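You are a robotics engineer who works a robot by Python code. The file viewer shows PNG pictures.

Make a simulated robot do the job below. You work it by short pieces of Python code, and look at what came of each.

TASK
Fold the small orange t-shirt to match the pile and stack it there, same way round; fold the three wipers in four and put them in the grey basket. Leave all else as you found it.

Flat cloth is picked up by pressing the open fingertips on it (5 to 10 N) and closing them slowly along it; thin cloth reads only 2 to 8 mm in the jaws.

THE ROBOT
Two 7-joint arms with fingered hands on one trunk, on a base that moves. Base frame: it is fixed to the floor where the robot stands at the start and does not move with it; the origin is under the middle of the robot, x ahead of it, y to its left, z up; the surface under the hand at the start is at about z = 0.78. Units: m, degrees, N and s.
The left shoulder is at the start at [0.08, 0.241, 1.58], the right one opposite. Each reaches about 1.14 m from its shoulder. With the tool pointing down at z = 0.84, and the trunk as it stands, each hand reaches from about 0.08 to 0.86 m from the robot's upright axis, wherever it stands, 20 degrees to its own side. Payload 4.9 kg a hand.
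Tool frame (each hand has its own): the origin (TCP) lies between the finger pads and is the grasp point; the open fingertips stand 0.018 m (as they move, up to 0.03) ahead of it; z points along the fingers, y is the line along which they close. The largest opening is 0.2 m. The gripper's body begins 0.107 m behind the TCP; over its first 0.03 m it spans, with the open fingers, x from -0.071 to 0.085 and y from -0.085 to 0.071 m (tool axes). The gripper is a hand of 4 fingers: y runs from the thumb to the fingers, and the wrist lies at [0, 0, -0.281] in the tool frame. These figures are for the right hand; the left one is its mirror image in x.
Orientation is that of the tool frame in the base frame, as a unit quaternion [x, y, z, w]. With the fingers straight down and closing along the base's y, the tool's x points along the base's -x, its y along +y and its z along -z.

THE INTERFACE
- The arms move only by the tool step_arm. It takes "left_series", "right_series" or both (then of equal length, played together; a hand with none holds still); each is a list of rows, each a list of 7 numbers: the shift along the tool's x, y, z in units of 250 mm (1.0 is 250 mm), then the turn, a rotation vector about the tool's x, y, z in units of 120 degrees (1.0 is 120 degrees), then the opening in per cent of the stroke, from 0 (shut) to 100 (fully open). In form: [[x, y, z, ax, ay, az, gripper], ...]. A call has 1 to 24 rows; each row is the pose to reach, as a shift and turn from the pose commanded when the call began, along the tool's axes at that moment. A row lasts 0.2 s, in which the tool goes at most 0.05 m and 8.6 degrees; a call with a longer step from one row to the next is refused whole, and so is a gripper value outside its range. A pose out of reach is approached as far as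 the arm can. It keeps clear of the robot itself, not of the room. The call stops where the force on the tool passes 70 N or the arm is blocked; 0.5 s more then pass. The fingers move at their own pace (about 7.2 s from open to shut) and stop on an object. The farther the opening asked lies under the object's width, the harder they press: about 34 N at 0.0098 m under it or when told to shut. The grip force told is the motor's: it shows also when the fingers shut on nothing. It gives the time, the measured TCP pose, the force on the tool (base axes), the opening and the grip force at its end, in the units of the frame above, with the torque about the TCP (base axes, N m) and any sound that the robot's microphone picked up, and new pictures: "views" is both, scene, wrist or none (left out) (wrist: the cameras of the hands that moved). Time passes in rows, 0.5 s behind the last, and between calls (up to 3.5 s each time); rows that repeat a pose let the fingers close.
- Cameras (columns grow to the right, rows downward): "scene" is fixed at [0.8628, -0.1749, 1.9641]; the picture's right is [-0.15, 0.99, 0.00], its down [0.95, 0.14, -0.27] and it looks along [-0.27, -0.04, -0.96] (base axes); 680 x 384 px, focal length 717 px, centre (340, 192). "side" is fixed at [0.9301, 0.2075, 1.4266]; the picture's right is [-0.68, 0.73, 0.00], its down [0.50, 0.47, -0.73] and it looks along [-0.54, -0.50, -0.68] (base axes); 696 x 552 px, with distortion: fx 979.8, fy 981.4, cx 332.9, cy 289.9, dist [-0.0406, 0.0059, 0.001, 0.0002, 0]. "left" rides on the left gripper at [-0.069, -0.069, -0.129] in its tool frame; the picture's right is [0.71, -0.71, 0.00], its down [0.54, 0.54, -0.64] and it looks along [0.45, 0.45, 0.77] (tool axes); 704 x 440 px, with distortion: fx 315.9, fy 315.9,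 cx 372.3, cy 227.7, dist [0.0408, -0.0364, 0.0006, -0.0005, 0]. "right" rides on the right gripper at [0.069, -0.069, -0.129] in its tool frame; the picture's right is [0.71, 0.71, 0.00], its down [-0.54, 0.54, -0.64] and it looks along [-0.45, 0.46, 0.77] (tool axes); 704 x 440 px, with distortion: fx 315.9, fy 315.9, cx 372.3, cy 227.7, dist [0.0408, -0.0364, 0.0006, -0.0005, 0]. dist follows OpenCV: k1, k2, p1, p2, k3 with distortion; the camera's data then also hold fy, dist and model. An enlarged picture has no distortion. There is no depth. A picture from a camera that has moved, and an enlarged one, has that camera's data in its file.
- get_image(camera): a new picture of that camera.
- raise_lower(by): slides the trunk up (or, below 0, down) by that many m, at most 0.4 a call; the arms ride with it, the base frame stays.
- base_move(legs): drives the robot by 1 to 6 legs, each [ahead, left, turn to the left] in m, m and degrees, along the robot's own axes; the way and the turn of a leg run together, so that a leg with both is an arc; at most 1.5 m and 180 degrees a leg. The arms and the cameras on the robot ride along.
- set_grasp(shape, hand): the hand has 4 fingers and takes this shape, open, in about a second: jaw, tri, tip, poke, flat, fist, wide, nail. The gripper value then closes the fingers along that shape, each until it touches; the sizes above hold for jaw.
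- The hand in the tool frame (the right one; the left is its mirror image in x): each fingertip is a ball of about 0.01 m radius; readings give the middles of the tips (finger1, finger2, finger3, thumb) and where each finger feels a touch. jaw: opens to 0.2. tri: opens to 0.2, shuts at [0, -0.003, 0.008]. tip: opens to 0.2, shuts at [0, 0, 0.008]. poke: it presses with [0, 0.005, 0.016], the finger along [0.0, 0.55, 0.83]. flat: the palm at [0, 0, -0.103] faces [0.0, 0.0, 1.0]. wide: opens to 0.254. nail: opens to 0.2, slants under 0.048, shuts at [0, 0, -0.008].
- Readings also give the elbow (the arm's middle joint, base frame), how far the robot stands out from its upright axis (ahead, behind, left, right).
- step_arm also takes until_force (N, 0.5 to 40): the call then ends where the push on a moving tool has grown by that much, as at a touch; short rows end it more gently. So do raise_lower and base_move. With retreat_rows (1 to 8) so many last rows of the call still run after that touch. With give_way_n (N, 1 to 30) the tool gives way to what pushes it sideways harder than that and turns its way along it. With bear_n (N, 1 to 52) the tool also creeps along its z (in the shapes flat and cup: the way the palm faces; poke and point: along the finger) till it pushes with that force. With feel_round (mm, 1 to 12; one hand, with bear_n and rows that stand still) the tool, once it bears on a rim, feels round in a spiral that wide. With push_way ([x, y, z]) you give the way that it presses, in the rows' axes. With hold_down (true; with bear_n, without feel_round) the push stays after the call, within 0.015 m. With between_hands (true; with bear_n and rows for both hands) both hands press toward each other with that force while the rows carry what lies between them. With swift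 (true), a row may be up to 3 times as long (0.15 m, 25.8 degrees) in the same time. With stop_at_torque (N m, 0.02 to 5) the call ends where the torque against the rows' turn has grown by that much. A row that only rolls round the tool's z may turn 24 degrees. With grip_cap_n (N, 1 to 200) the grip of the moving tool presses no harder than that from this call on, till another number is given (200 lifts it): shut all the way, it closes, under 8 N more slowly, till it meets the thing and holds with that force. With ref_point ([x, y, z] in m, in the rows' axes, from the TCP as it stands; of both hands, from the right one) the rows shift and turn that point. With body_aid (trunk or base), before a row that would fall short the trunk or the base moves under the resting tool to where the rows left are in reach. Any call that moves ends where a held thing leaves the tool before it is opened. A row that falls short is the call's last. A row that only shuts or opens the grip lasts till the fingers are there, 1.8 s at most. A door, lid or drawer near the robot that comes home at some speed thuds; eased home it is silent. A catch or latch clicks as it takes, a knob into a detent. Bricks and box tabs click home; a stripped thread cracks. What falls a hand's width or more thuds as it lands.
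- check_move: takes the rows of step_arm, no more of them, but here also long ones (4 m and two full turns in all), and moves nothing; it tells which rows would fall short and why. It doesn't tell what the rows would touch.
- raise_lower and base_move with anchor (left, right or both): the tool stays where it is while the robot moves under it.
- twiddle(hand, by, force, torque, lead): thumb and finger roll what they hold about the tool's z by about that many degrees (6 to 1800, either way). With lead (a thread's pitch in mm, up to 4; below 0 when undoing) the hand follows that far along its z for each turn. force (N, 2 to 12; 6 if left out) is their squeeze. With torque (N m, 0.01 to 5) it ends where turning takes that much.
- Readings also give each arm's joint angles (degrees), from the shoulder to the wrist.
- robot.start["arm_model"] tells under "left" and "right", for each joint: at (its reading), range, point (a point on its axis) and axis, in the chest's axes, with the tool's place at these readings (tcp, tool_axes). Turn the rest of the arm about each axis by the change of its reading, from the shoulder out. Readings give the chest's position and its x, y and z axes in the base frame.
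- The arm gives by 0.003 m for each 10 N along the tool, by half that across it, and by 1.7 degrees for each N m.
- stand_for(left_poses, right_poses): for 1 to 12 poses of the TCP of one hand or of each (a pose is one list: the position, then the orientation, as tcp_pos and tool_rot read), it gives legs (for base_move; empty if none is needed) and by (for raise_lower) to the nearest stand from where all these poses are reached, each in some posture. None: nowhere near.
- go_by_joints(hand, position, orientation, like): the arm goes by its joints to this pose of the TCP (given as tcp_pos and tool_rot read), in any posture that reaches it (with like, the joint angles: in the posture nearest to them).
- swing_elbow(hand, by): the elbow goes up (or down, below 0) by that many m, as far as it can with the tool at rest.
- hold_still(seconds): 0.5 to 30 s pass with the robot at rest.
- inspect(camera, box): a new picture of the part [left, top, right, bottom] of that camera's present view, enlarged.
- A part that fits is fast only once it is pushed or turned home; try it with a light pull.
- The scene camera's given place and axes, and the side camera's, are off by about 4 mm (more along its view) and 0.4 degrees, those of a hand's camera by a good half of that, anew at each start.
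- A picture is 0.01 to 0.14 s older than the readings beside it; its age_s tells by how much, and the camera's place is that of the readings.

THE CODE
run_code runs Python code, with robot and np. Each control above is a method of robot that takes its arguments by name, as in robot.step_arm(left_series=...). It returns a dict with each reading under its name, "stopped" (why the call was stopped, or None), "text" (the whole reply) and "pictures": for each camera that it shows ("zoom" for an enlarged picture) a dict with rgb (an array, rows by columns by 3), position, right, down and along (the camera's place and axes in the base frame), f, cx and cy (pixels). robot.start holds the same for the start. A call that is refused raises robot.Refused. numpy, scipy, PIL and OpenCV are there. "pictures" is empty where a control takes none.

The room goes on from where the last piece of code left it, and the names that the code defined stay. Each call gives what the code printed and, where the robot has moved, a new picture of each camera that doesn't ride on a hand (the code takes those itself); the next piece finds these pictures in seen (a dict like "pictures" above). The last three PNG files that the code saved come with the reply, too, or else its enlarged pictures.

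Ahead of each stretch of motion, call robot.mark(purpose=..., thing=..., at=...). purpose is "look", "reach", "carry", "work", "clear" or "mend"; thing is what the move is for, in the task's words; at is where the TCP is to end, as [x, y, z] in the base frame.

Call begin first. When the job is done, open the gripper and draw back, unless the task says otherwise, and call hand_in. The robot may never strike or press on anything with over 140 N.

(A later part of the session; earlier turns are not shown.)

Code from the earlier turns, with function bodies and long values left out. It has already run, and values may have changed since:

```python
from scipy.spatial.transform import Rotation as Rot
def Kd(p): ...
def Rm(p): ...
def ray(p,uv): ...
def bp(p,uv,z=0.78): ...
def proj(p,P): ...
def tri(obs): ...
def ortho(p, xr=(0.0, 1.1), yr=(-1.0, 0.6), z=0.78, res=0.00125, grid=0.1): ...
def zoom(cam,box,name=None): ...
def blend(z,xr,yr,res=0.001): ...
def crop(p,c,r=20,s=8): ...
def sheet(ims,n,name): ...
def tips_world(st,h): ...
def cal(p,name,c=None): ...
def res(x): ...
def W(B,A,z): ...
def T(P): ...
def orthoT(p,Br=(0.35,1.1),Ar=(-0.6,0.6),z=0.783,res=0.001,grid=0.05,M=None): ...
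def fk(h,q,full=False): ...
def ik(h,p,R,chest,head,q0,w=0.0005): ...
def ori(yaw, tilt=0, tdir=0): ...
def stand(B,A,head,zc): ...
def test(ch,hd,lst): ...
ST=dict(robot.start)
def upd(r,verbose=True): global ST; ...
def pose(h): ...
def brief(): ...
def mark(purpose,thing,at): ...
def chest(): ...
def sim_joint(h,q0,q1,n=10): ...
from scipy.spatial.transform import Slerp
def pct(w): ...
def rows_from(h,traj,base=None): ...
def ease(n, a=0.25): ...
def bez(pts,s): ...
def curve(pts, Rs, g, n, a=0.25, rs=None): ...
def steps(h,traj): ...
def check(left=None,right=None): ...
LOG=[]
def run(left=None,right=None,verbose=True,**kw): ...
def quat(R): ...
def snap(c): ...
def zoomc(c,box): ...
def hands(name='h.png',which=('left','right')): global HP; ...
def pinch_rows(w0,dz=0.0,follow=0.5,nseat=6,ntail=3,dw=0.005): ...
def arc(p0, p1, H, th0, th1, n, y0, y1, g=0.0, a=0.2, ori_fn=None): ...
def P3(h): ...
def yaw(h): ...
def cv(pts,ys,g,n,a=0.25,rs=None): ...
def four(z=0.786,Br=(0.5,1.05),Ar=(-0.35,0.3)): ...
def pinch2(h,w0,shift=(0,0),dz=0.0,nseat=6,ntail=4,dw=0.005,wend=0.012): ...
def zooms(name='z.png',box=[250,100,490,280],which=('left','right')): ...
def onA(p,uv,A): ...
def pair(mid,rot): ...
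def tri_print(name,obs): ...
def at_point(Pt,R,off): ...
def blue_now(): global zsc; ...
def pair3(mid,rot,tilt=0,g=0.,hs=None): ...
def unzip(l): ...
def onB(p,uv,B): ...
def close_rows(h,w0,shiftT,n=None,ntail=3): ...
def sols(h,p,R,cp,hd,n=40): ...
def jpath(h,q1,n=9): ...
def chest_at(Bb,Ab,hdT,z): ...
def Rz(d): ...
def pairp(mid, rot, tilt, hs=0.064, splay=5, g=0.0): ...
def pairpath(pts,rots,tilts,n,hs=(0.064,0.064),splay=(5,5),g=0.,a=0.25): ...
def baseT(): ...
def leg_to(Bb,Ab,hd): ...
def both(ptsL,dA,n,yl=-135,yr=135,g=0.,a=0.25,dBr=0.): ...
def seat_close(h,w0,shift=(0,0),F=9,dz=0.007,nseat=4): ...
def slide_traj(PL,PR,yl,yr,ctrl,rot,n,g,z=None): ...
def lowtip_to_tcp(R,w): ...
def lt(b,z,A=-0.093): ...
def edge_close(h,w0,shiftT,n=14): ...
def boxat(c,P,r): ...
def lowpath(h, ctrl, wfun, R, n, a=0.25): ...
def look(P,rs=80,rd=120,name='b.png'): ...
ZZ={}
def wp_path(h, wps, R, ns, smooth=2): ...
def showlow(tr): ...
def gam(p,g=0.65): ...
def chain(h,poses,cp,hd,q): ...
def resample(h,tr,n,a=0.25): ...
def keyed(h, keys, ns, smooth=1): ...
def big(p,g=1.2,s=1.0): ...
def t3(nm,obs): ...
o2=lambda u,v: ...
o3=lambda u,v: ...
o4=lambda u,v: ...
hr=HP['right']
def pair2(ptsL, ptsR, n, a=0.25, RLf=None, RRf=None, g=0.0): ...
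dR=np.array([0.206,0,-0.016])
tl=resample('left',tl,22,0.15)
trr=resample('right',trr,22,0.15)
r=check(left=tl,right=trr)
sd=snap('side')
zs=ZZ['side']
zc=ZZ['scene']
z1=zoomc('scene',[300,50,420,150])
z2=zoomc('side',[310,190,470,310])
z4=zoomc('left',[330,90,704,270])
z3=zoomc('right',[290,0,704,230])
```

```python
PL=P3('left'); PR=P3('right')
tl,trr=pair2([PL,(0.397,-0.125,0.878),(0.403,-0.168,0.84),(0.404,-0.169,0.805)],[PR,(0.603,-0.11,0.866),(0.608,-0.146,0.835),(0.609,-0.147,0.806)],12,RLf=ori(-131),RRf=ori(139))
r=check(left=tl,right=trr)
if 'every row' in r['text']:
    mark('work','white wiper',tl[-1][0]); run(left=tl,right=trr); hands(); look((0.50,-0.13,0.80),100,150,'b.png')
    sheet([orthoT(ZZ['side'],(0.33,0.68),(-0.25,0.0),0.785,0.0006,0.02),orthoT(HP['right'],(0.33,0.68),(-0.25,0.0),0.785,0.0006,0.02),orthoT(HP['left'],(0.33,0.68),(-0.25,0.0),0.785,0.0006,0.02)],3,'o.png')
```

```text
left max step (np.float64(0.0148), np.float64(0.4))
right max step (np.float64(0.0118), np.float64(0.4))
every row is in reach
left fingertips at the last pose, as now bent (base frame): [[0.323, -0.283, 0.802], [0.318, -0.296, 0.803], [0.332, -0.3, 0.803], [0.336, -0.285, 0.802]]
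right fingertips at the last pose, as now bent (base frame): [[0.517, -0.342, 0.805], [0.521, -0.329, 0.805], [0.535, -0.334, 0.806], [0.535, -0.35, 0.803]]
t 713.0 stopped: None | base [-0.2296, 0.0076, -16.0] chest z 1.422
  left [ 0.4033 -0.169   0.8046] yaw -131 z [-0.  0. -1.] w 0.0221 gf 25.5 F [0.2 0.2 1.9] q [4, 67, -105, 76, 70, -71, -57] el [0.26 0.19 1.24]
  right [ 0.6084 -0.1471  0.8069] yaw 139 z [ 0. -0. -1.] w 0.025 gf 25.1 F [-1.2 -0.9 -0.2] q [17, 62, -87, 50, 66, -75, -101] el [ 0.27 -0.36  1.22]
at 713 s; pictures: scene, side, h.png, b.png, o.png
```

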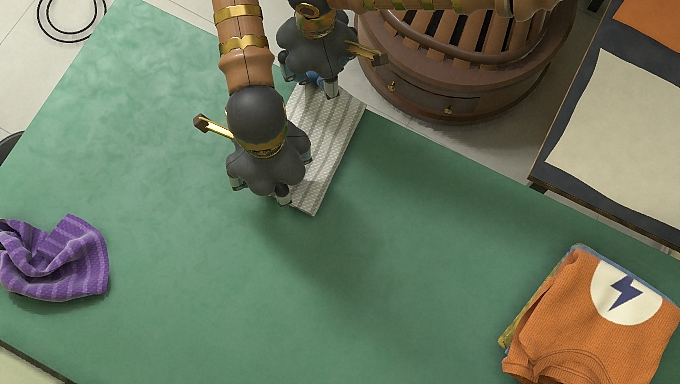

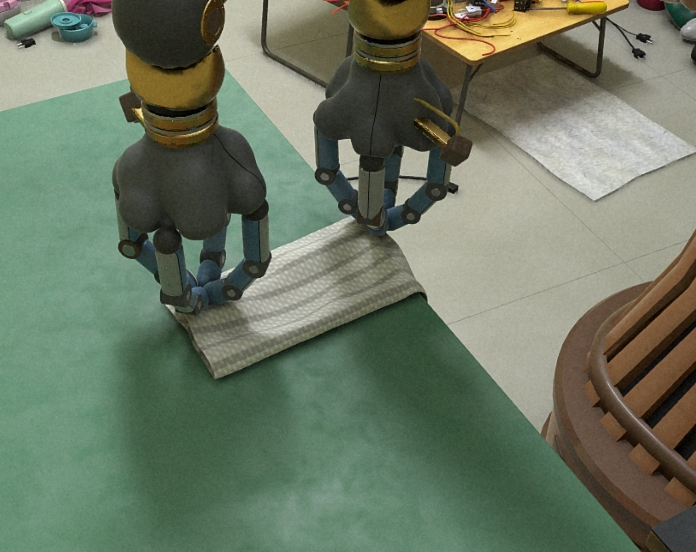

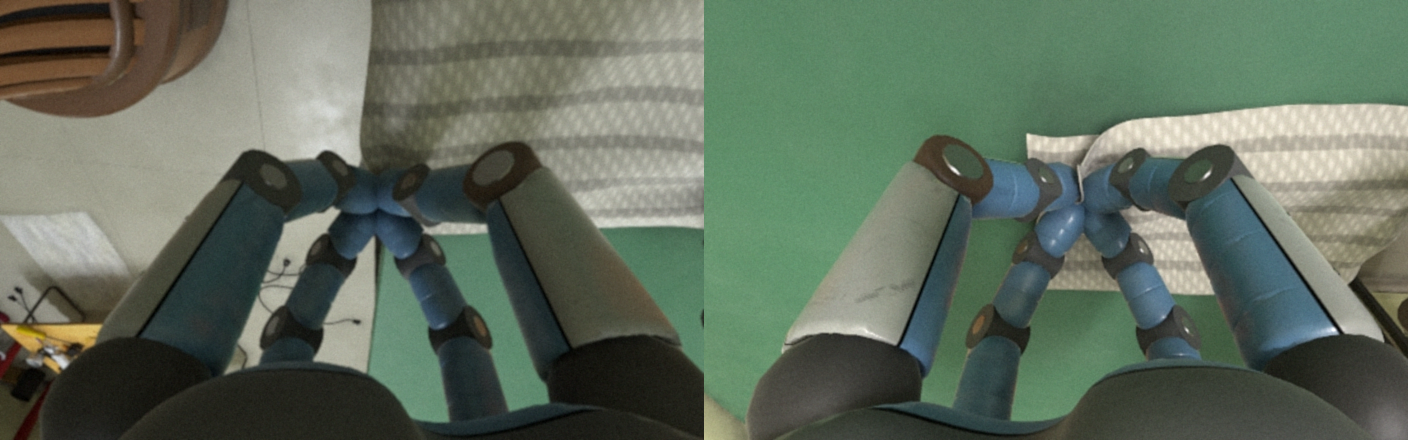

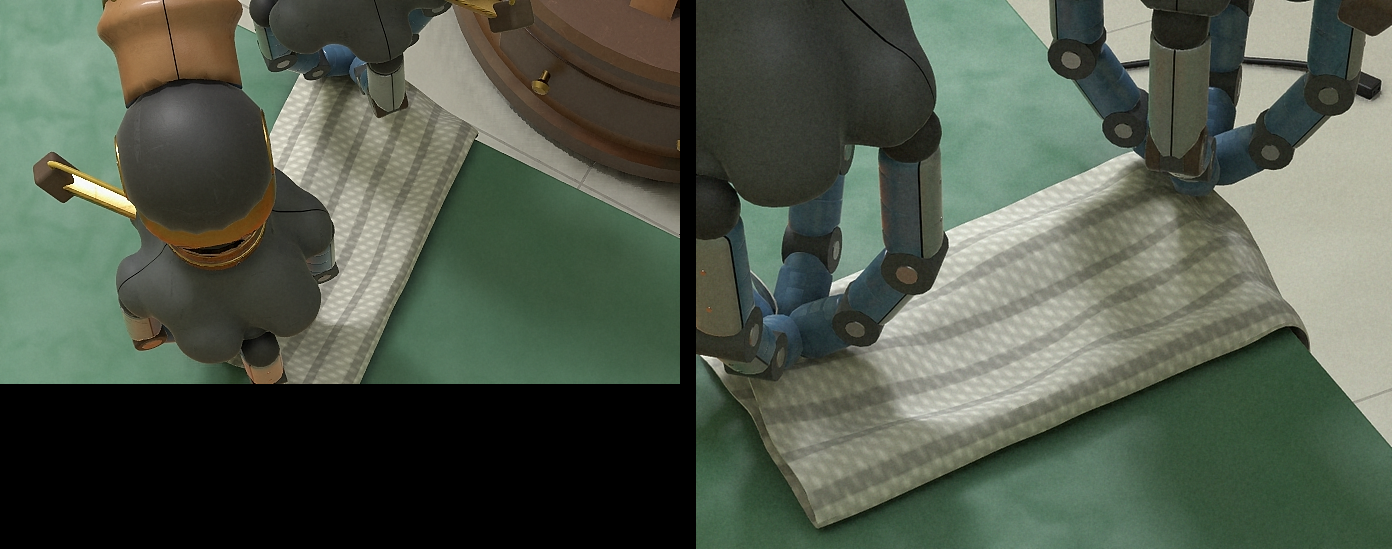

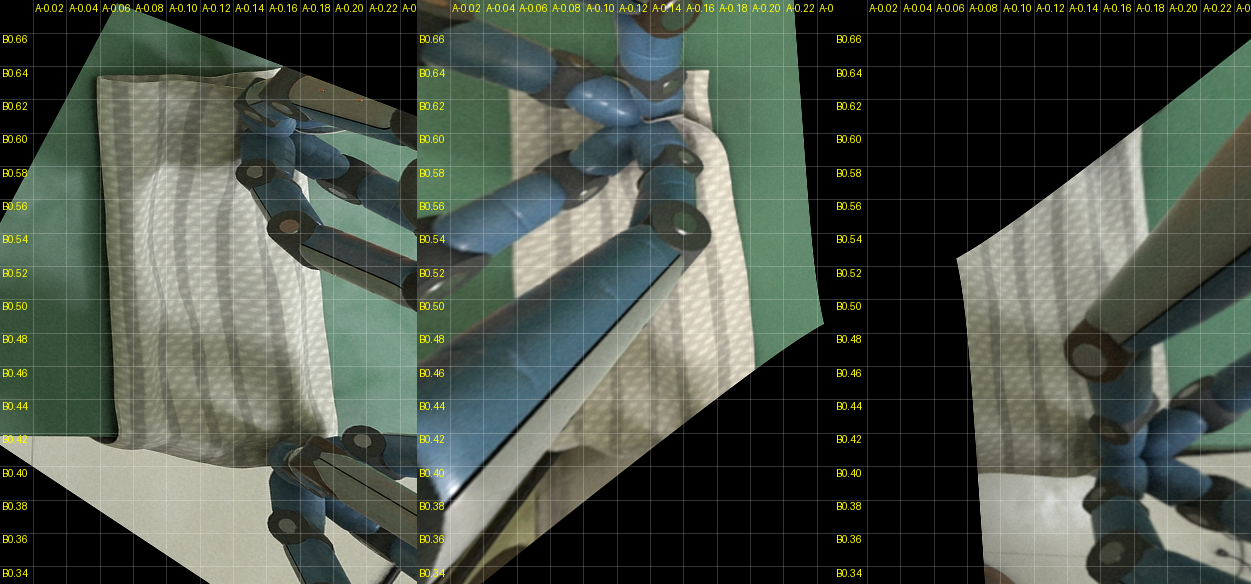

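```python
RW=ori(-132,72,183)
tl=keyed('left',[(0.401,-0.169,0.808,ori(-131),0.052),(0.392,-0.167,0.84,ori(-131,6,183),0.06),(0.345,-0.15,0.865,ori(-131,35,183),0.085),(0.335,-0.135,0.81,ori(-132,62,183),0.10),(0.362,-0.13,0.771,RW,0.10)],[6,2,5,5,4],smooth=2)
trr=keyed('right',[(0.616,-0.147,0.81,ori(139),0.056),(0.626,-0.148,0.84,ori(139),0.06),(0.61,-0.19,0.93,ori(139),0.06),(0.55,-0.33,0.97,ori(140),0.06),(0.51,-0.40,0.975,ori(140),0.06)],[6,2,5,5,4],smooth=2)
r=check(left=tl,right=trr)
for p,Q,g in tl[6:]:
    w=g/500; tp=[T(p+Q@np.array(v)) for v in[(w/2+0.01,0,0.008),(0,w/2+0.01,0.008),(-w/2-0.01,0,0.008),(0,-w/2-0.01,0.008)]]
    print(T(p).round(3),round(min(np.hypot(max(0,0.41-t[0]),max(0,t[2]-0.787)) for t in tp),3))
```

```text
left max step (np.float64(0.0131), np.float64(6.3))
right max step (np.float64(0.0315), np.float64(0.2))
every row is in reach
left fingertips at the last pose, as now bent (base frame): [[0.303, -0.233, 0.765], [0.298, -0.247, 0.764], [0.302, -0.248, 0.778], [0.307, -0.234, 0.778]]
right fingertips at the last pose, as now bent (base frame): [[0.342, -0.549, 0.973], [0.346, -0.536, 0.973], [0.359, -0.541, 0.974], [0.359, -0.557, 0.971]]
[ 0.396 -0.168  0.824] 0.031
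[ 0.39  -0.166  0.836] 0.044
[ 0.382 -0.163  0.844] 0.055
[ 0.373 -0.16   0.85 ] 0.065
[ 0.364 -0.157  0.855] 0.075
[ 0.355 -0.153  0.859] 0.085
[ 0.348 -0.15   0.859] 0.09
[ 0.343 -0.147  0.853] 0.09
[ 0.341 -0.144  0.843] 0.086
[ 0.339 -0.141  0.832] 0.081
[ 0.338 -0.138  0.821] 0.076
[ 0.338 -0.136  0.81 ] 0.071
[ 0.342 -0.134  0.8  ] 0.063
[ 0.349 -0.133  0.79 ] 0.053
[ 0.355 -0.131  0.781] 0.043
[ 0.362 -0.13   0.771] 0.033
at 713 s; pictures: scene, side
```

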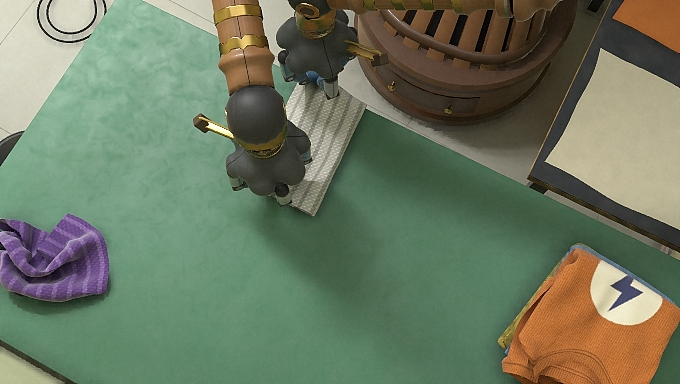

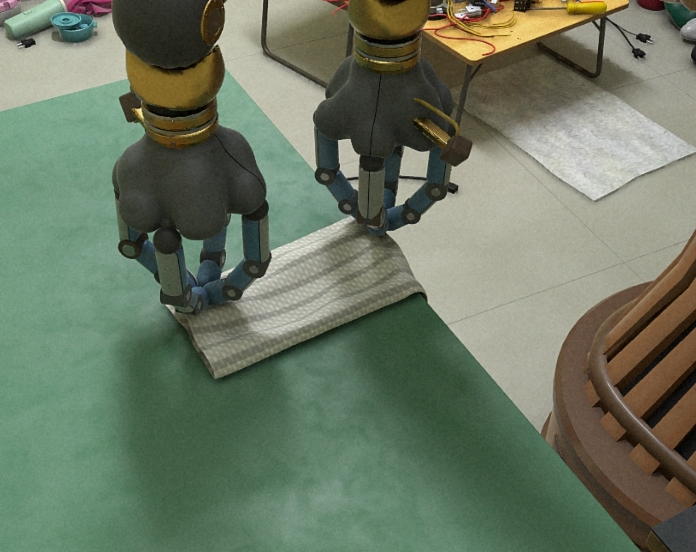

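```python
mark('clear','white wiper',tl[-1][0]); run(left=tl,right=trr); hands(); look((0.50,-0.13,0.79),100,150,'b.png')
sheet([orthoT(ZZ['scene'],(0.33,0.68),(-0.25,0.0),0.785,0.0006,0.02),orthoT(ZZ['side'],(0.33,0.68),(-0.25,0.0),0.785,0.0006,0.02)],3,'o.png')
```

```text
t 718.2 stopped: None | base [-0.2296, 0.0076, -16.0] chest z 1.4218
  left [ 0.3622 -0.1301  0.7702] yaw -104 z [ 0.95  0.05 -0.31] w 0.0976 gf 0.1 F [-1.8  3.4  1.3] q [-5, 55, -136, 84, -9, -100, 2] el [0.2  0.14 1.14]
  right [ 0.5097 -0.3996  0.9752] yaw 140 z [-0.01  0.   -1.  ] w 0.0585 gf 0.0 F [-0.6 -0.6 -1.6] q [57, 70, -90, 92, 70, -90, -102] el [ 0.15 -0.62  1.27]
at 718 s; pictures: scene, side, h.png, b.png, o.png
```

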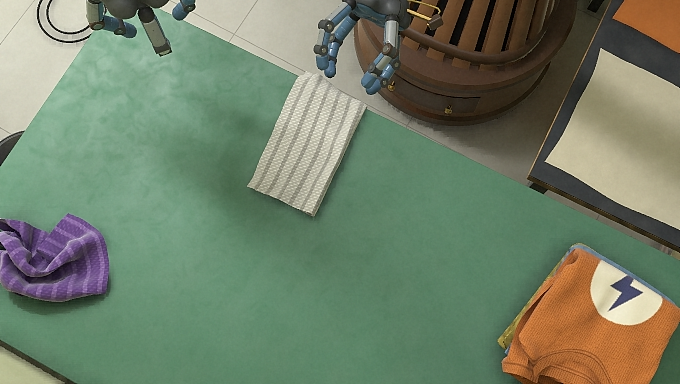

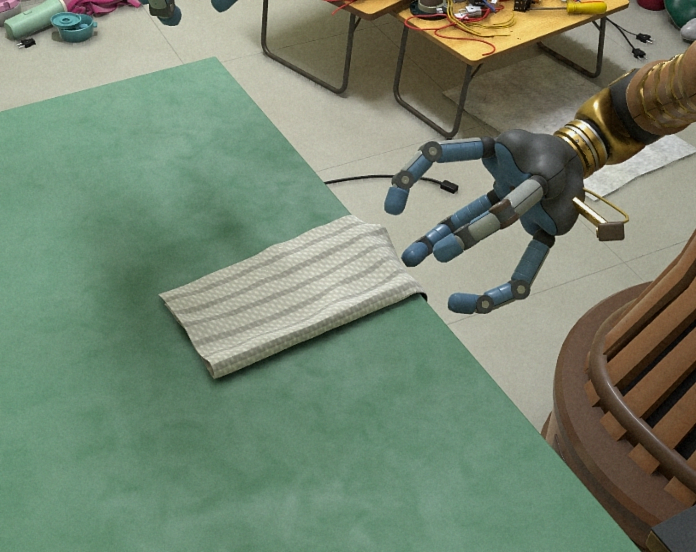

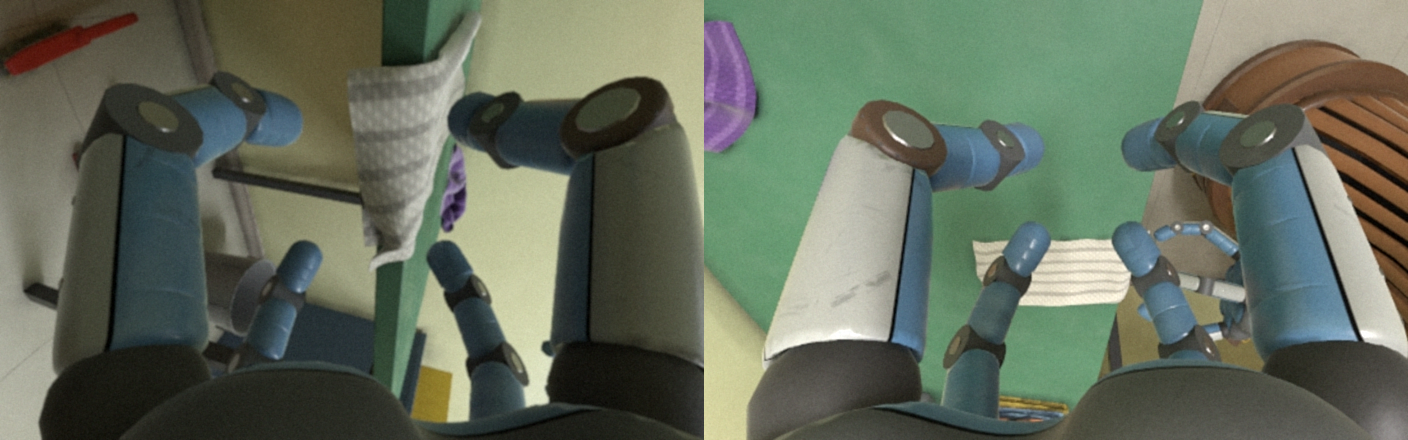

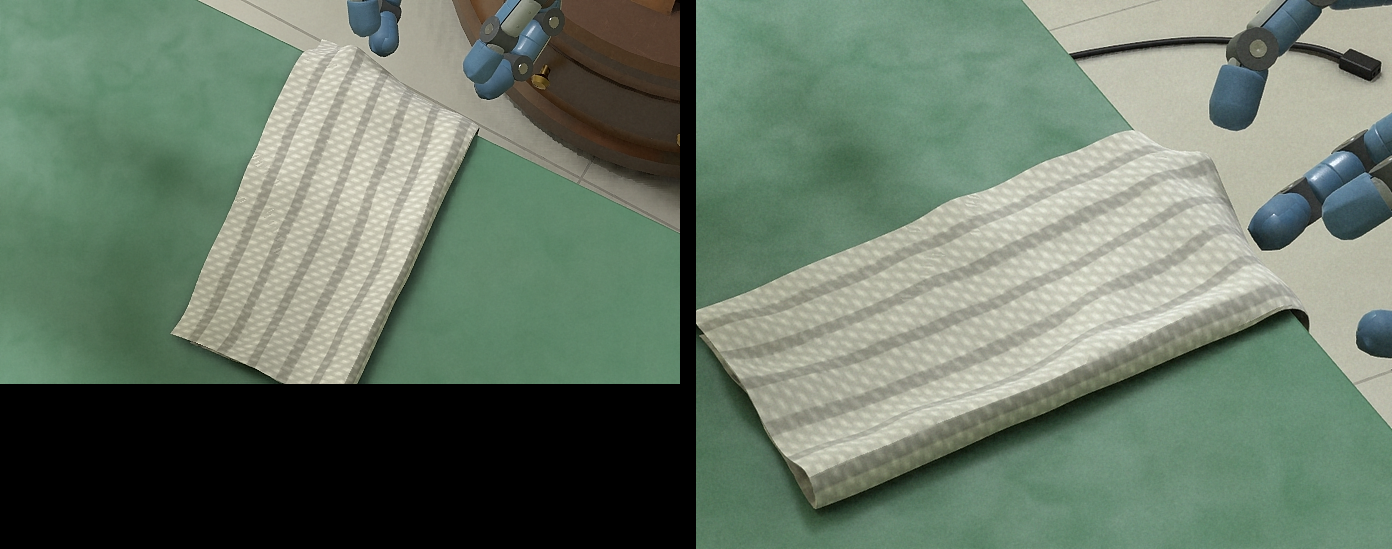

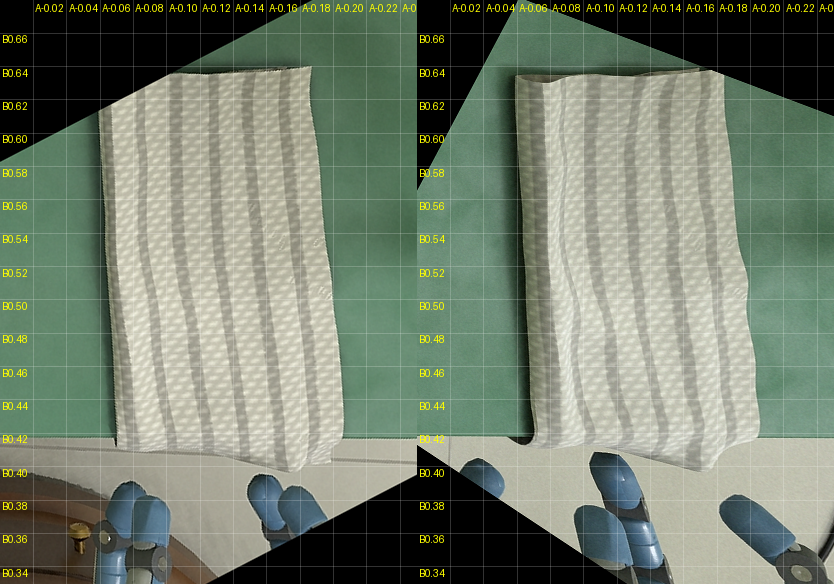

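```python
hl=HP['left']
for uv in [(349,72),(352,130),(360,200),(364,245),(372,270)]: print(uv,onB(hl,uv,0.40).round(3),onB(hl,uv,0.41).round(3))
print('slab underside',onB(hl,(381,40),0.417).round(3),onB(hl,(375,300),0.417).round(3),'top edge',onB(hl,(429,20),0.417).round(3))
z4=zoomc('left',[290,30,480,300]); big(z4,0.7).save('a.png')
print(np.array([T(v) for v in tips_world(ST,'left')]).round(4))
```

```text
(349, 72) [ 0.4   -0.076  0.744] [ 0.41  -0.078  0.74 ]
(352, 130) [ 0.4   -0.106  0.745] [ 0.41  -0.11   0.741]
(360, 200) [ 0.4   -0.151  0.749] [ 0.41  -0.158  0.746]
(364, 245) [ 0.4   -0.189  0.752] [ 0.41  -0.198  0.749]
(372, 270) [ 0.4   -0.212  0.759] [ 0.41  -0.223  0.755]
slab underside [ 0.417 -0.063  0.756] [ 0.417 -0.267  0.757] top edge [ 0.417 -0.054  0.779]
[[ 0.3551 -0.0889  0.7286]
 [ 0.3603 -0.1712  0.7275]
 [ 0.3846 -0.1705  0.8076]
 [ 0.3799 -0.0877  0.8079]]
at 718 s; pictures: a.png
```

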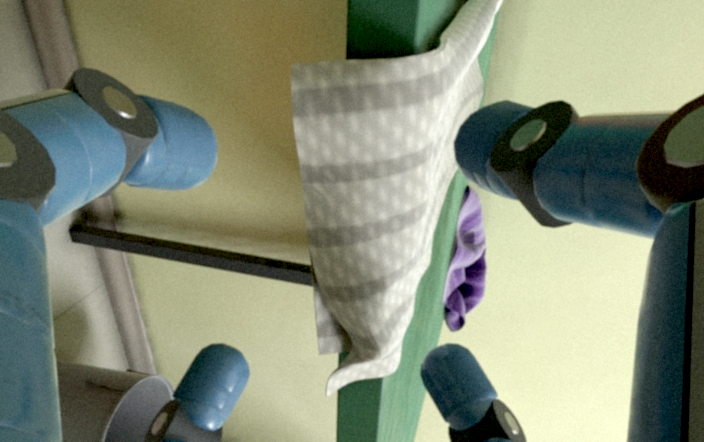

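```python
Ac=-0.136
tr=wp_path('left',[(0.357,-0.130,0.728,0.0976),(0.40,Ac,0.726,0.0976),(0.427,Ac,0.729,0.094),(0.427,Ac,0.742,0.082),(0.412,Ac,0.7435,0.078),(0.403,Ac,0.753,0.071),(0.402,Ac,0.768,0.058)],RW,[3,3,3,2,2,3],smooth=1)
showlow(tr); r=check(left=tr)
if 'every row' in r['text']:
    mark('reach','white wiper',tr[-1][0]); run(left=tr); hands(); look((0.43,-0.135,0.79),70,100,'b.png')
```

```text
[ 0.377 -0.132  0.769] low [ 0.371 -0.132  0.727] up [ 0.397 -0.131  0.806] 0.098
[ 0.391 -0.134  0.769] low [ 0.386 -0.134  0.727] up [ 0.411 -0.133  0.806] 0.098
[ 0.404 -0.135  0.768] low [ 0.399 -0.136  0.726] up [ 0.424 -0.134  0.805] 0.097
[ 0.414 -0.136  0.769] low [ 0.409 -0.136  0.727] up [ 0.434 -0.135  0.805] 0.096
[ 0.423 -0.136  0.769] low [ 0.418 -0.136  0.728] up [ 0.443 -0.135  0.805] 0.095
[ 0.43  -0.136  0.77 ] low [ 0.425 -0.136  0.73 ] up [ 0.449 -0.135  0.806] 0.093
[ 0.431 -0.136  0.773] low [ 0.427 -0.136  0.733] up [ 0.451 -0.135  0.807] 0.09
[ 0.431 -0.136  0.776] low [ 0.427 -0.136  0.738] up [ 0.45  -0.135  0.809] 0.086
[ 0.429 -0.136  0.778] low [ 0.425 -0.136  0.741] up [ 0.447 -0.135  0.81 ] 0.083
[ 0.423 -0.136  0.779] low [ 0.42  -0.136  0.743] up [ 0.441 -0.135  0.81 ] 0.08
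[ 0.416 -0.136  0.78 ] low [ 0.413 -0.136  0.744] up [ 0.434 -0.135  0.81 ] 0.078
[ 0.41  -0.136  0.782] low [ 0.408 -0.136  0.748] up [ 0.428 -0.135  0.812] 0.074
[ 0.406 -0.136  0.786] low [ 0.404 -0.136  0.753] up [ 0.424 -0.135  0.814] 0.071
[ 0.405 -0.136  0.79 ] low [ 0.403 -0.136  0.758] up [ 0.422 -0.135  0.816] 0.067
[ 0.404 -0.136  0.793] low [ 0.402 -0.136  0.763] up [ 0.42  -0.135  0.818] 0.062
[ 0.403 -0.136  0.797] low [ 0.402 -0.136  0.768] up [ 0.419 -0.135  0.82 ] 0.058
left max step (np.float64(0.0145), np.float64(0.3))
every row is in reach
left fingertips at the last pose, as now bent (base frame): [[0.343, -0.218, 0.755], [0.32, -0.299, 0.755], [0.345, -0.306, 0.835], [0.368, -0.225, 0.834]]
t 721.9 stopped: None | base [-0.2295, 0.0075, -16.0] chest z 1.4223
  left [ 0.4041 -0.1369  0.7935] yaw -105 z [ 0.95  0.05 -0.32] w 0.0571 gf 0.2 F [  3.1   1.7 -13.9] q [-1, 57, -132, 85, -10, -96, -3] el [0.21 0.16 1.15]
  right [ 0.5098 -0.4007  0.9748] yaw 140 z [-0.01  0.   -1.  ] w 0.0585 gf 0.0 F [-0.6 -0.2 -1.5] q [57, 70, -90, 92, 70, -90, -102] el [ 0.15 -0.62  1.27]
at 722 s; pictures: scene, side, h.png, b.png
```

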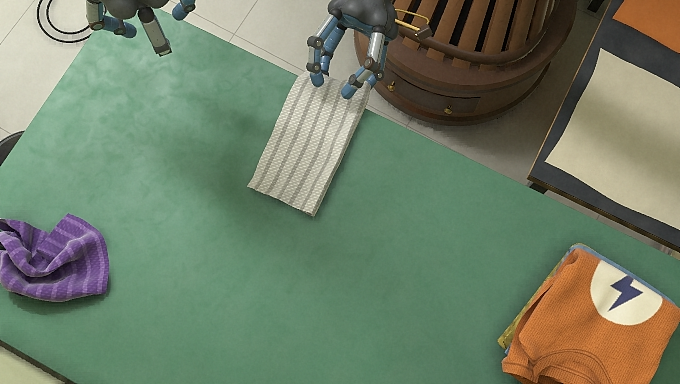

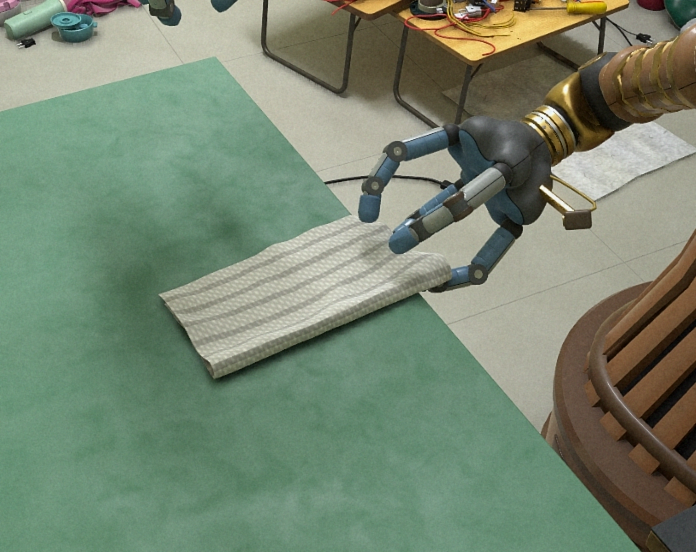

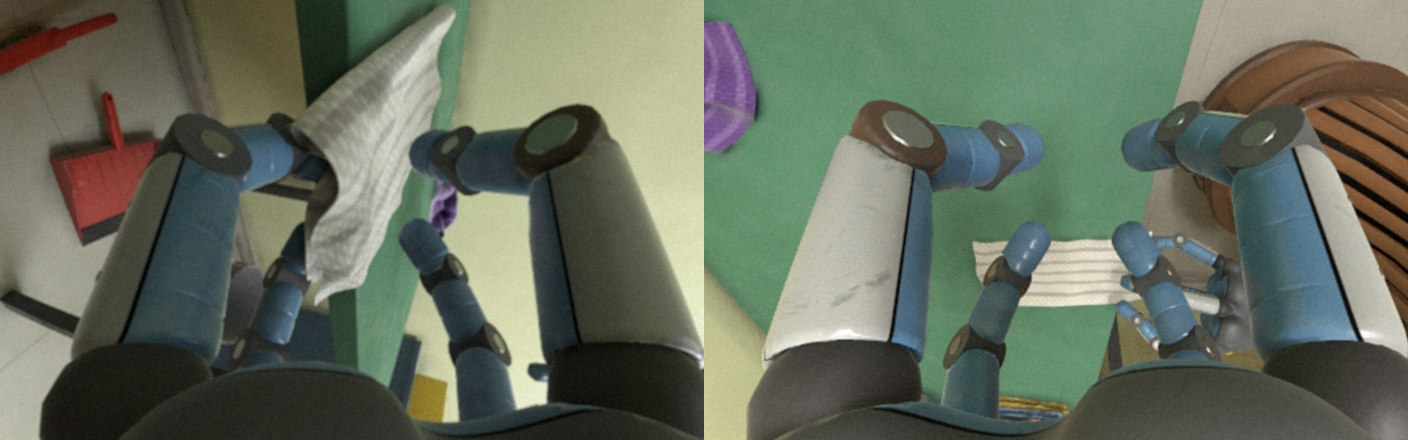

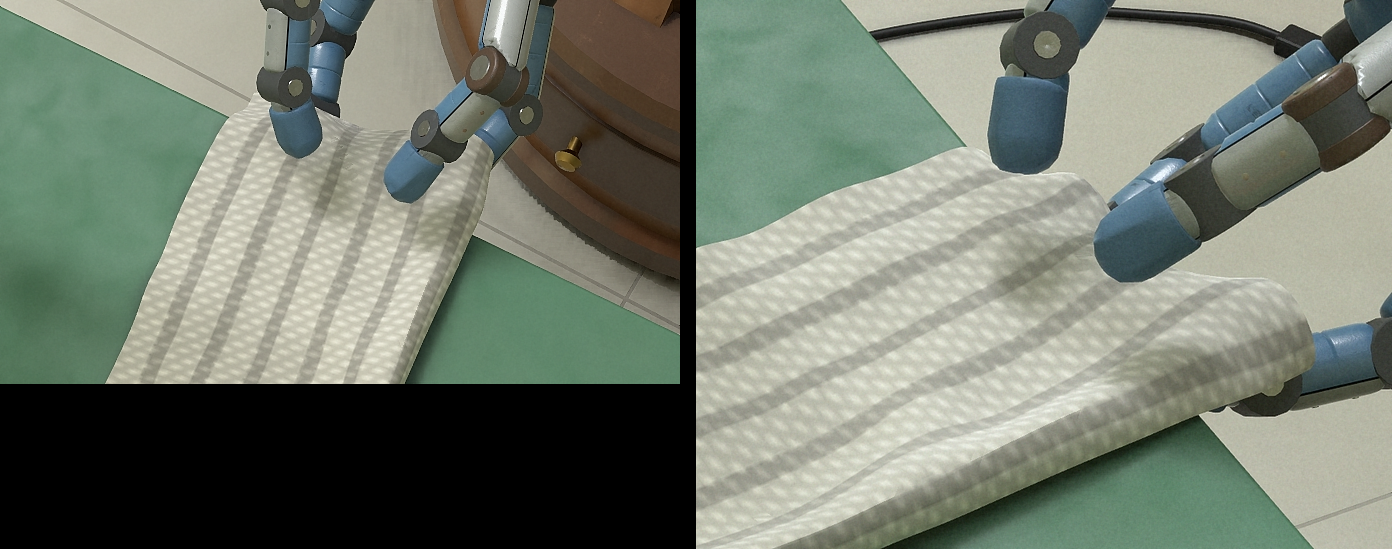

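```python
print(np.array([T(v) for v in tips_world(ST,'left')]).round(4)); print('\n'.join(l for l in LOG[-1].split('\n') if l.startswith('left')))
z4=zoomc('left',[250,70,470,320]); z3=zoomc('right',[385,205,505,345]); sheet([big(z4,0.7),big(z3,0.8)],2,'a.png')
```

```text
[[ 0.4003 -0.1188  0.7754]
 [ 0.4039 -0.1641  0.7557]
 [ 0.4135 -0.1555  0.8104]
 [ 0.4139 -0.1145  0.8125]]
left_tcp_pos: [0.3375, -0.261, 0.7935]
left_tool_rot: [0.698, -0.414, 0.565, -0.15]
left_wrist_force: [3.5, 0.6, -13.9]
left_wrist_torque: [-0.13, -0.35, -0.77]
left_gripper_width: 0.0571
left_gripper_force: 0.2
left_shape: jaw
left_fingertips: [[-0.0257, 0.0001, 0.0031], [-0.0061, 0.045, 0.0104], [0.0267, 0.0, 0.0026], [-0.0005, -0.0307, 0.0045]]
left_touch: [-, [-0.001, 0.0444, 0.0211], -, -]
left_joint angles: [-1.4, 56.7, -131.7, 84.9, -10.4, -95.9, -3.1]
left_elbow: [0.247, 0.081, 1.154]
left joints allow a turn about the tool's z of: [190.0, -220.0]
at 722 s; pictures: a.png
```

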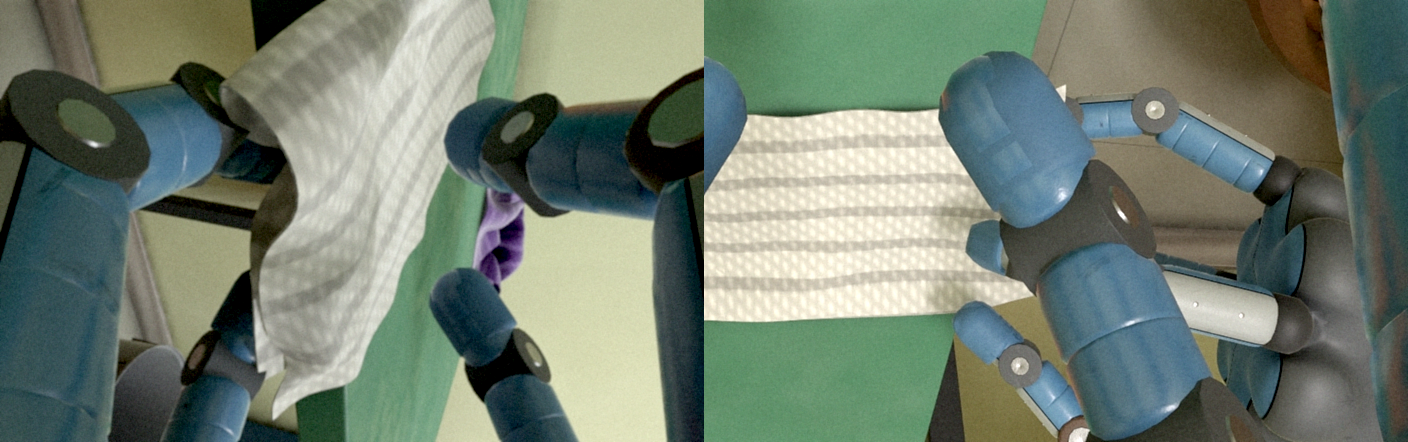

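```python
tr=wp_path('left',[(0.402,Ac,0.766,0.057),(0.396,Ac,0.766,0.055),(0.398,Ac,0.771,0.04),(0.403,Ac,0.777,0.016)],RW,[2,3,5],smooth=1)
tr+= [(tr[-1][0],RW,0.)]*3
showlow(tr)
mark('reach','white wiper',tr[-1][0]); run(left=tr); hands(); look((0.43,-0.135,0.79),70,100,'b.png')
print(np.array([T(v) for v in tips_world(ST,'left')]).round(4))
```

```text
[ 0.4   -0.136  0.794] low [ 0.399 -0.136  0.766] up [ 0.416 -0.135  0.817] 0.056
[ 0.397 -0.136  0.794] low [ 0.397 -0.136  0.766] up [ 0.413 -0.135  0.816] 0.054
[ 0.397 -0.136  0.794] low [ 0.397 -0.136  0.768] up [ 0.412 -0.135  0.815] 0.05
[ 0.397 -0.136  0.794] low [ 0.397 -0.136  0.769] up [ 0.412 -0.135  0.813] 0.045
[ 0.397 -0.136  0.794] low [ 0.398 -0.136  0.771] up [ 0.411 -0.135  0.811] 0.04
[ 0.397 -0.136  0.793] low [ 0.399 -0.136  0.772] up [ 0.411 -0.135  0.809] 0.035
[ 0.398 -0.136  0.793] low [ 0.4   -0.136  0.773] up [ 0.411 -0.135  0.807] 0.03
[ 0.398 -0.136  0.792] low [ 0.401 -0.136  0.775] up [ 0.411 -0.135  0.805] 0.026
[ 0.399 -0.136  0.792] low [ 0.402 -0.136  0.776] up [ 0.411 -0.136  0.803] 0.021
[ 0.399 -0.136  0.792] low [ 0.403 -0.136  0.777] up [ 0.411 -0.136  0.801] 0.016
[ 0.399 -0.136  0.792] low [ 0.405 -0.136  0.782] up [ 0.409 -0.136  0.796] 0.0
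[ 0.399 -0.136  0.792] low [ 0.405 -0.136  0.782] up [ 0.409 -0.136  0.796] 0.0
[ 0.399 -0.136  0.792] low [ 0.405 -0.136  0.782] up [ 0.409 -0.136  0.796] 0.0
t 727.0 stopped: None | base [-0.2296, 0.0076, -16.0] chest z 1.4225
  left [ 0.3978 -0.135   0.7952] yaw -104 z [ 0.95  0.05 -0.31] w 0.021 gf 25.0 F [-0.4  2.4 -1.1] q [-1, 56, -132, 85, -11, -97, -2] el [0.2  0.16 1.15]
  right [ 0.5093 -0.4004  0.9751] yaw 140 z [-0.01  0.   -1.  ] w 0.0585 gf 0.1 F [-0.2 -0.4 -0.5] q [57, 70, -90, 92, 70, -90, -102] el [ 0.15 -0.62  1.27]
[[ 0.3981 -0.1282  0.786 ]
 [ 0.3991 -0.1416  0.7869]
 [ 0.4029 -0.1398  0.8029]
 [ 0.4041 -0.1266  0.802 ]]
at 727 s; pictures: scene, side, h.png, b.png
```

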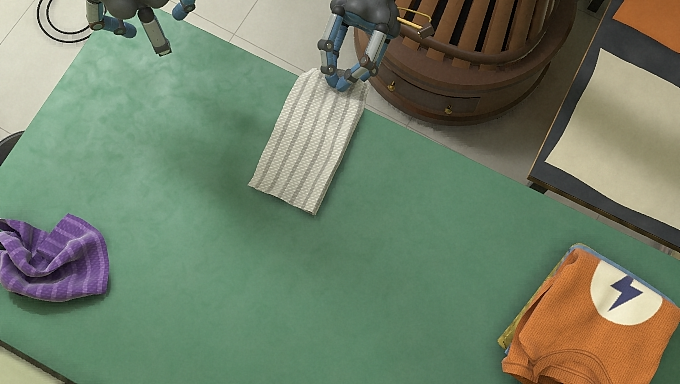

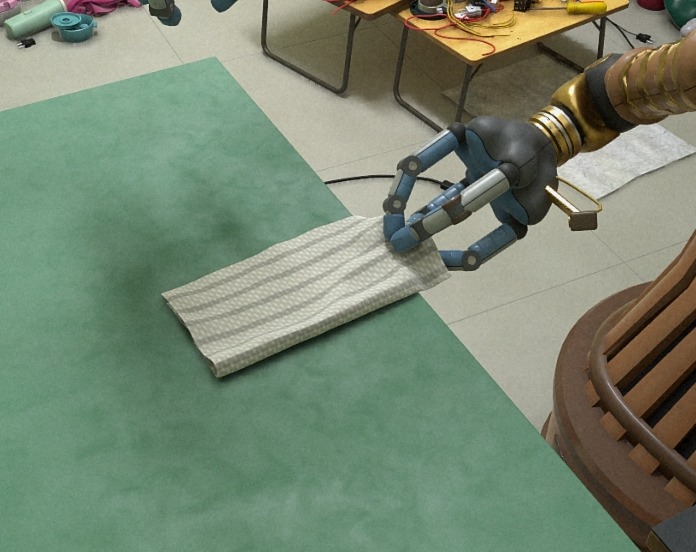

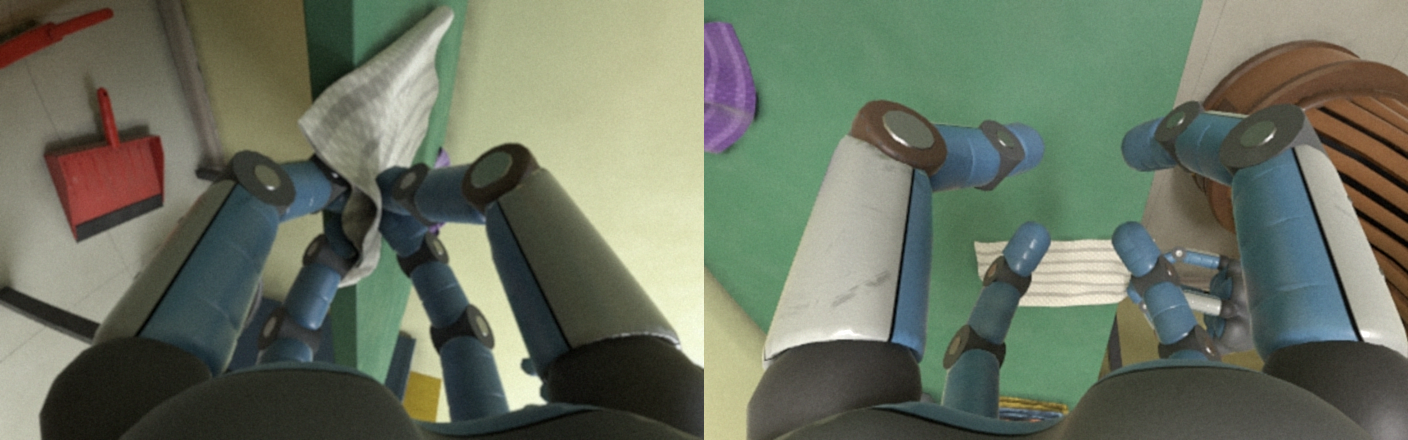

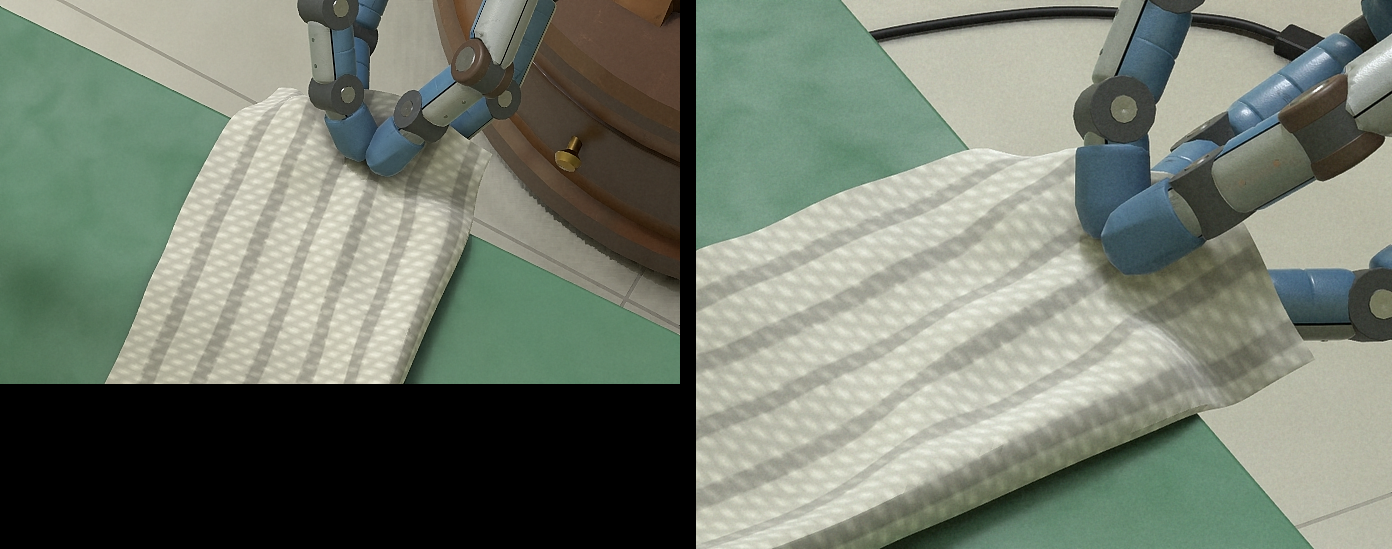

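```python
P=P3('left'); RC=ori(-130,35,185)
tr=cv([P,(0.41,-0.135,0.95),(0.54,-0.16,1.13),(0.52,0.12,1.14),(0.515,0.435,1.14)],[pose('left')[1],ori(-132,58,183),ori(-131,42,184),RC],0.,24,rs=[0,0.25,0.55,1],a=0.3)
r=check(left=tr)
cp,hd=chest(); q=np.array(ST['left_joint angles'])
for p,Q,g in tr[::3]+[tr[-1]]:
    q,e,ea,el=ik('left',p,Q,cp,hd,q); print(T(p).round(3),np.round(q).astype(int),round(e,4),T(el).round(2))
```

```text
left max step (np.float64(0.0431), np.float64(3.0))
every row is in reach
left fingertips at the last pose, as now bent (base frame): [[0.626, 0.251, 1.132], [0.623, 0.238, 1.132], [0.637, 0.236, 1.143], [0.641, 0.249, 1.141]]
[ 0.399 -0.135  0.805] [   0   57 -132   87  -10  -97   -3] 0.0 [0.21 0.16 1.16]
[ 0.411 -0.135  0.868] [   4   64 -128   98   -5  -97   -9] 0.0 [0.24 0.19 1.2 ]
[ 0.45  -0.118  0.975] [  12   73 -118  110    7  -94  -20] 0.0 [0.27 0.25 1.27]
[ 0.493 -0.043  1.068] [  25   82 -109  118   24  -87  -31] 0.0 [0.26 0.35 1.35]
[0.513 0.075 1.115] [  40   88 -103  120   39  -77  -44] 0.0 [0.2  0.45 1.4 ]
[0.518 0.202 1.133] [  55   92 -102  121   46  -67  -55] 0.0 [0.12 0.53 1.43]
[0.517 0.328 1.139] [  67   95 -102  117   55  -58  -70] 0.0 [0.04 0.58 1.45]
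[0.515 0.41  1.14 ] [  72   96 -102  112   63  -52  -82] 0.0 [0.   0.6  1.46]
[0.515 0.435 1.14 ] [  74   96 -102  110   65  -51  -86] 0.0 [-0.01  0.6   1.46]
at 727 s; pictures: scene, side
```

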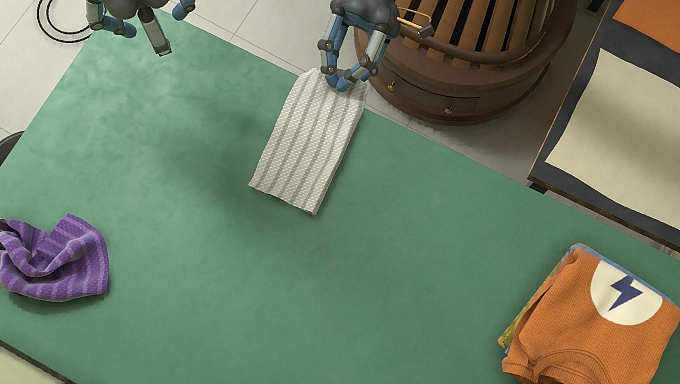

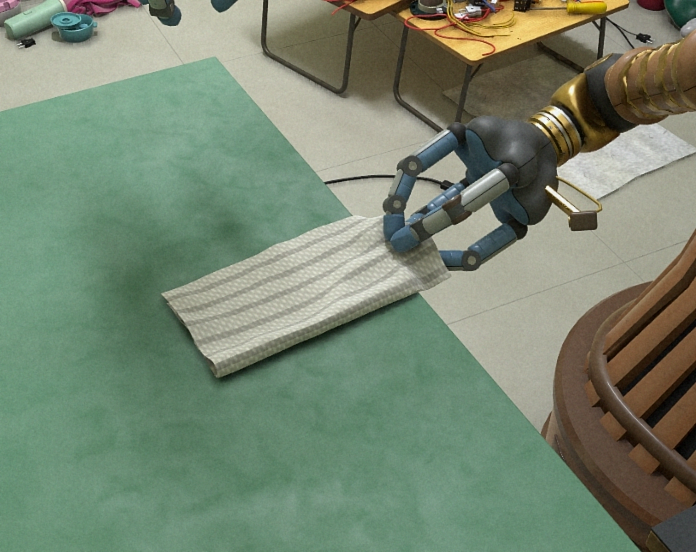

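```python
RC=ori(-130,35,192)
tr=cv([P,(0.41,-0.135,0.95),(0.54,-0.16,1.13),(0.52,0.12,1.14),(0.515,0.425,1.135)],[pose('left')[1],ori(-132,58,183),ori(-131,42,186),RC],0.,24,rs=[0,0.25,0.55,1],a=0.3)
r=check(left=tr)
if 'every row' in r['text']:
    mark('carry','white wiper',tr[-1][0]); run(left=tr); hands(); look((0.53,0.40,0.98),100,170,'b.png')
```

```text
left max step (np.float64(0.0425), np.float64(3.0))
every row is in reach
left fingertips at the last pose, as now bent (base frame): [[0.623, 0.242, 1.127], [0.62, 0.229, 1.126], [0.634, 0.227, 1.137], [0.637, 0.24, 1.136]]
t 732.6 stopped: None | base [-0.2296, 0.0076, -16.0] chest z 1.4223
  left [0.5161 0.4249 1.1338] yaw -124 z [ 0.56  0.12 -0.82] w 0.0208 gf 25.3 F [-1.3  0.8 -0.2] q [70, 102, -106, 112, 61, -50, -77] el [0.01 0.59 1.5 ]
  right [ 0.5093 -0.399   0.9756] yaw 140 z [-0.  0. -1.] w 0.0585 gf 0.0 F [-0.9  0.1  0.2] q [57, 70, -90, 92, 70, -90, -102] el [ 0.15 -0.62  1.27]
at 733 s; pictures: scene, side, h.png, b.png
```

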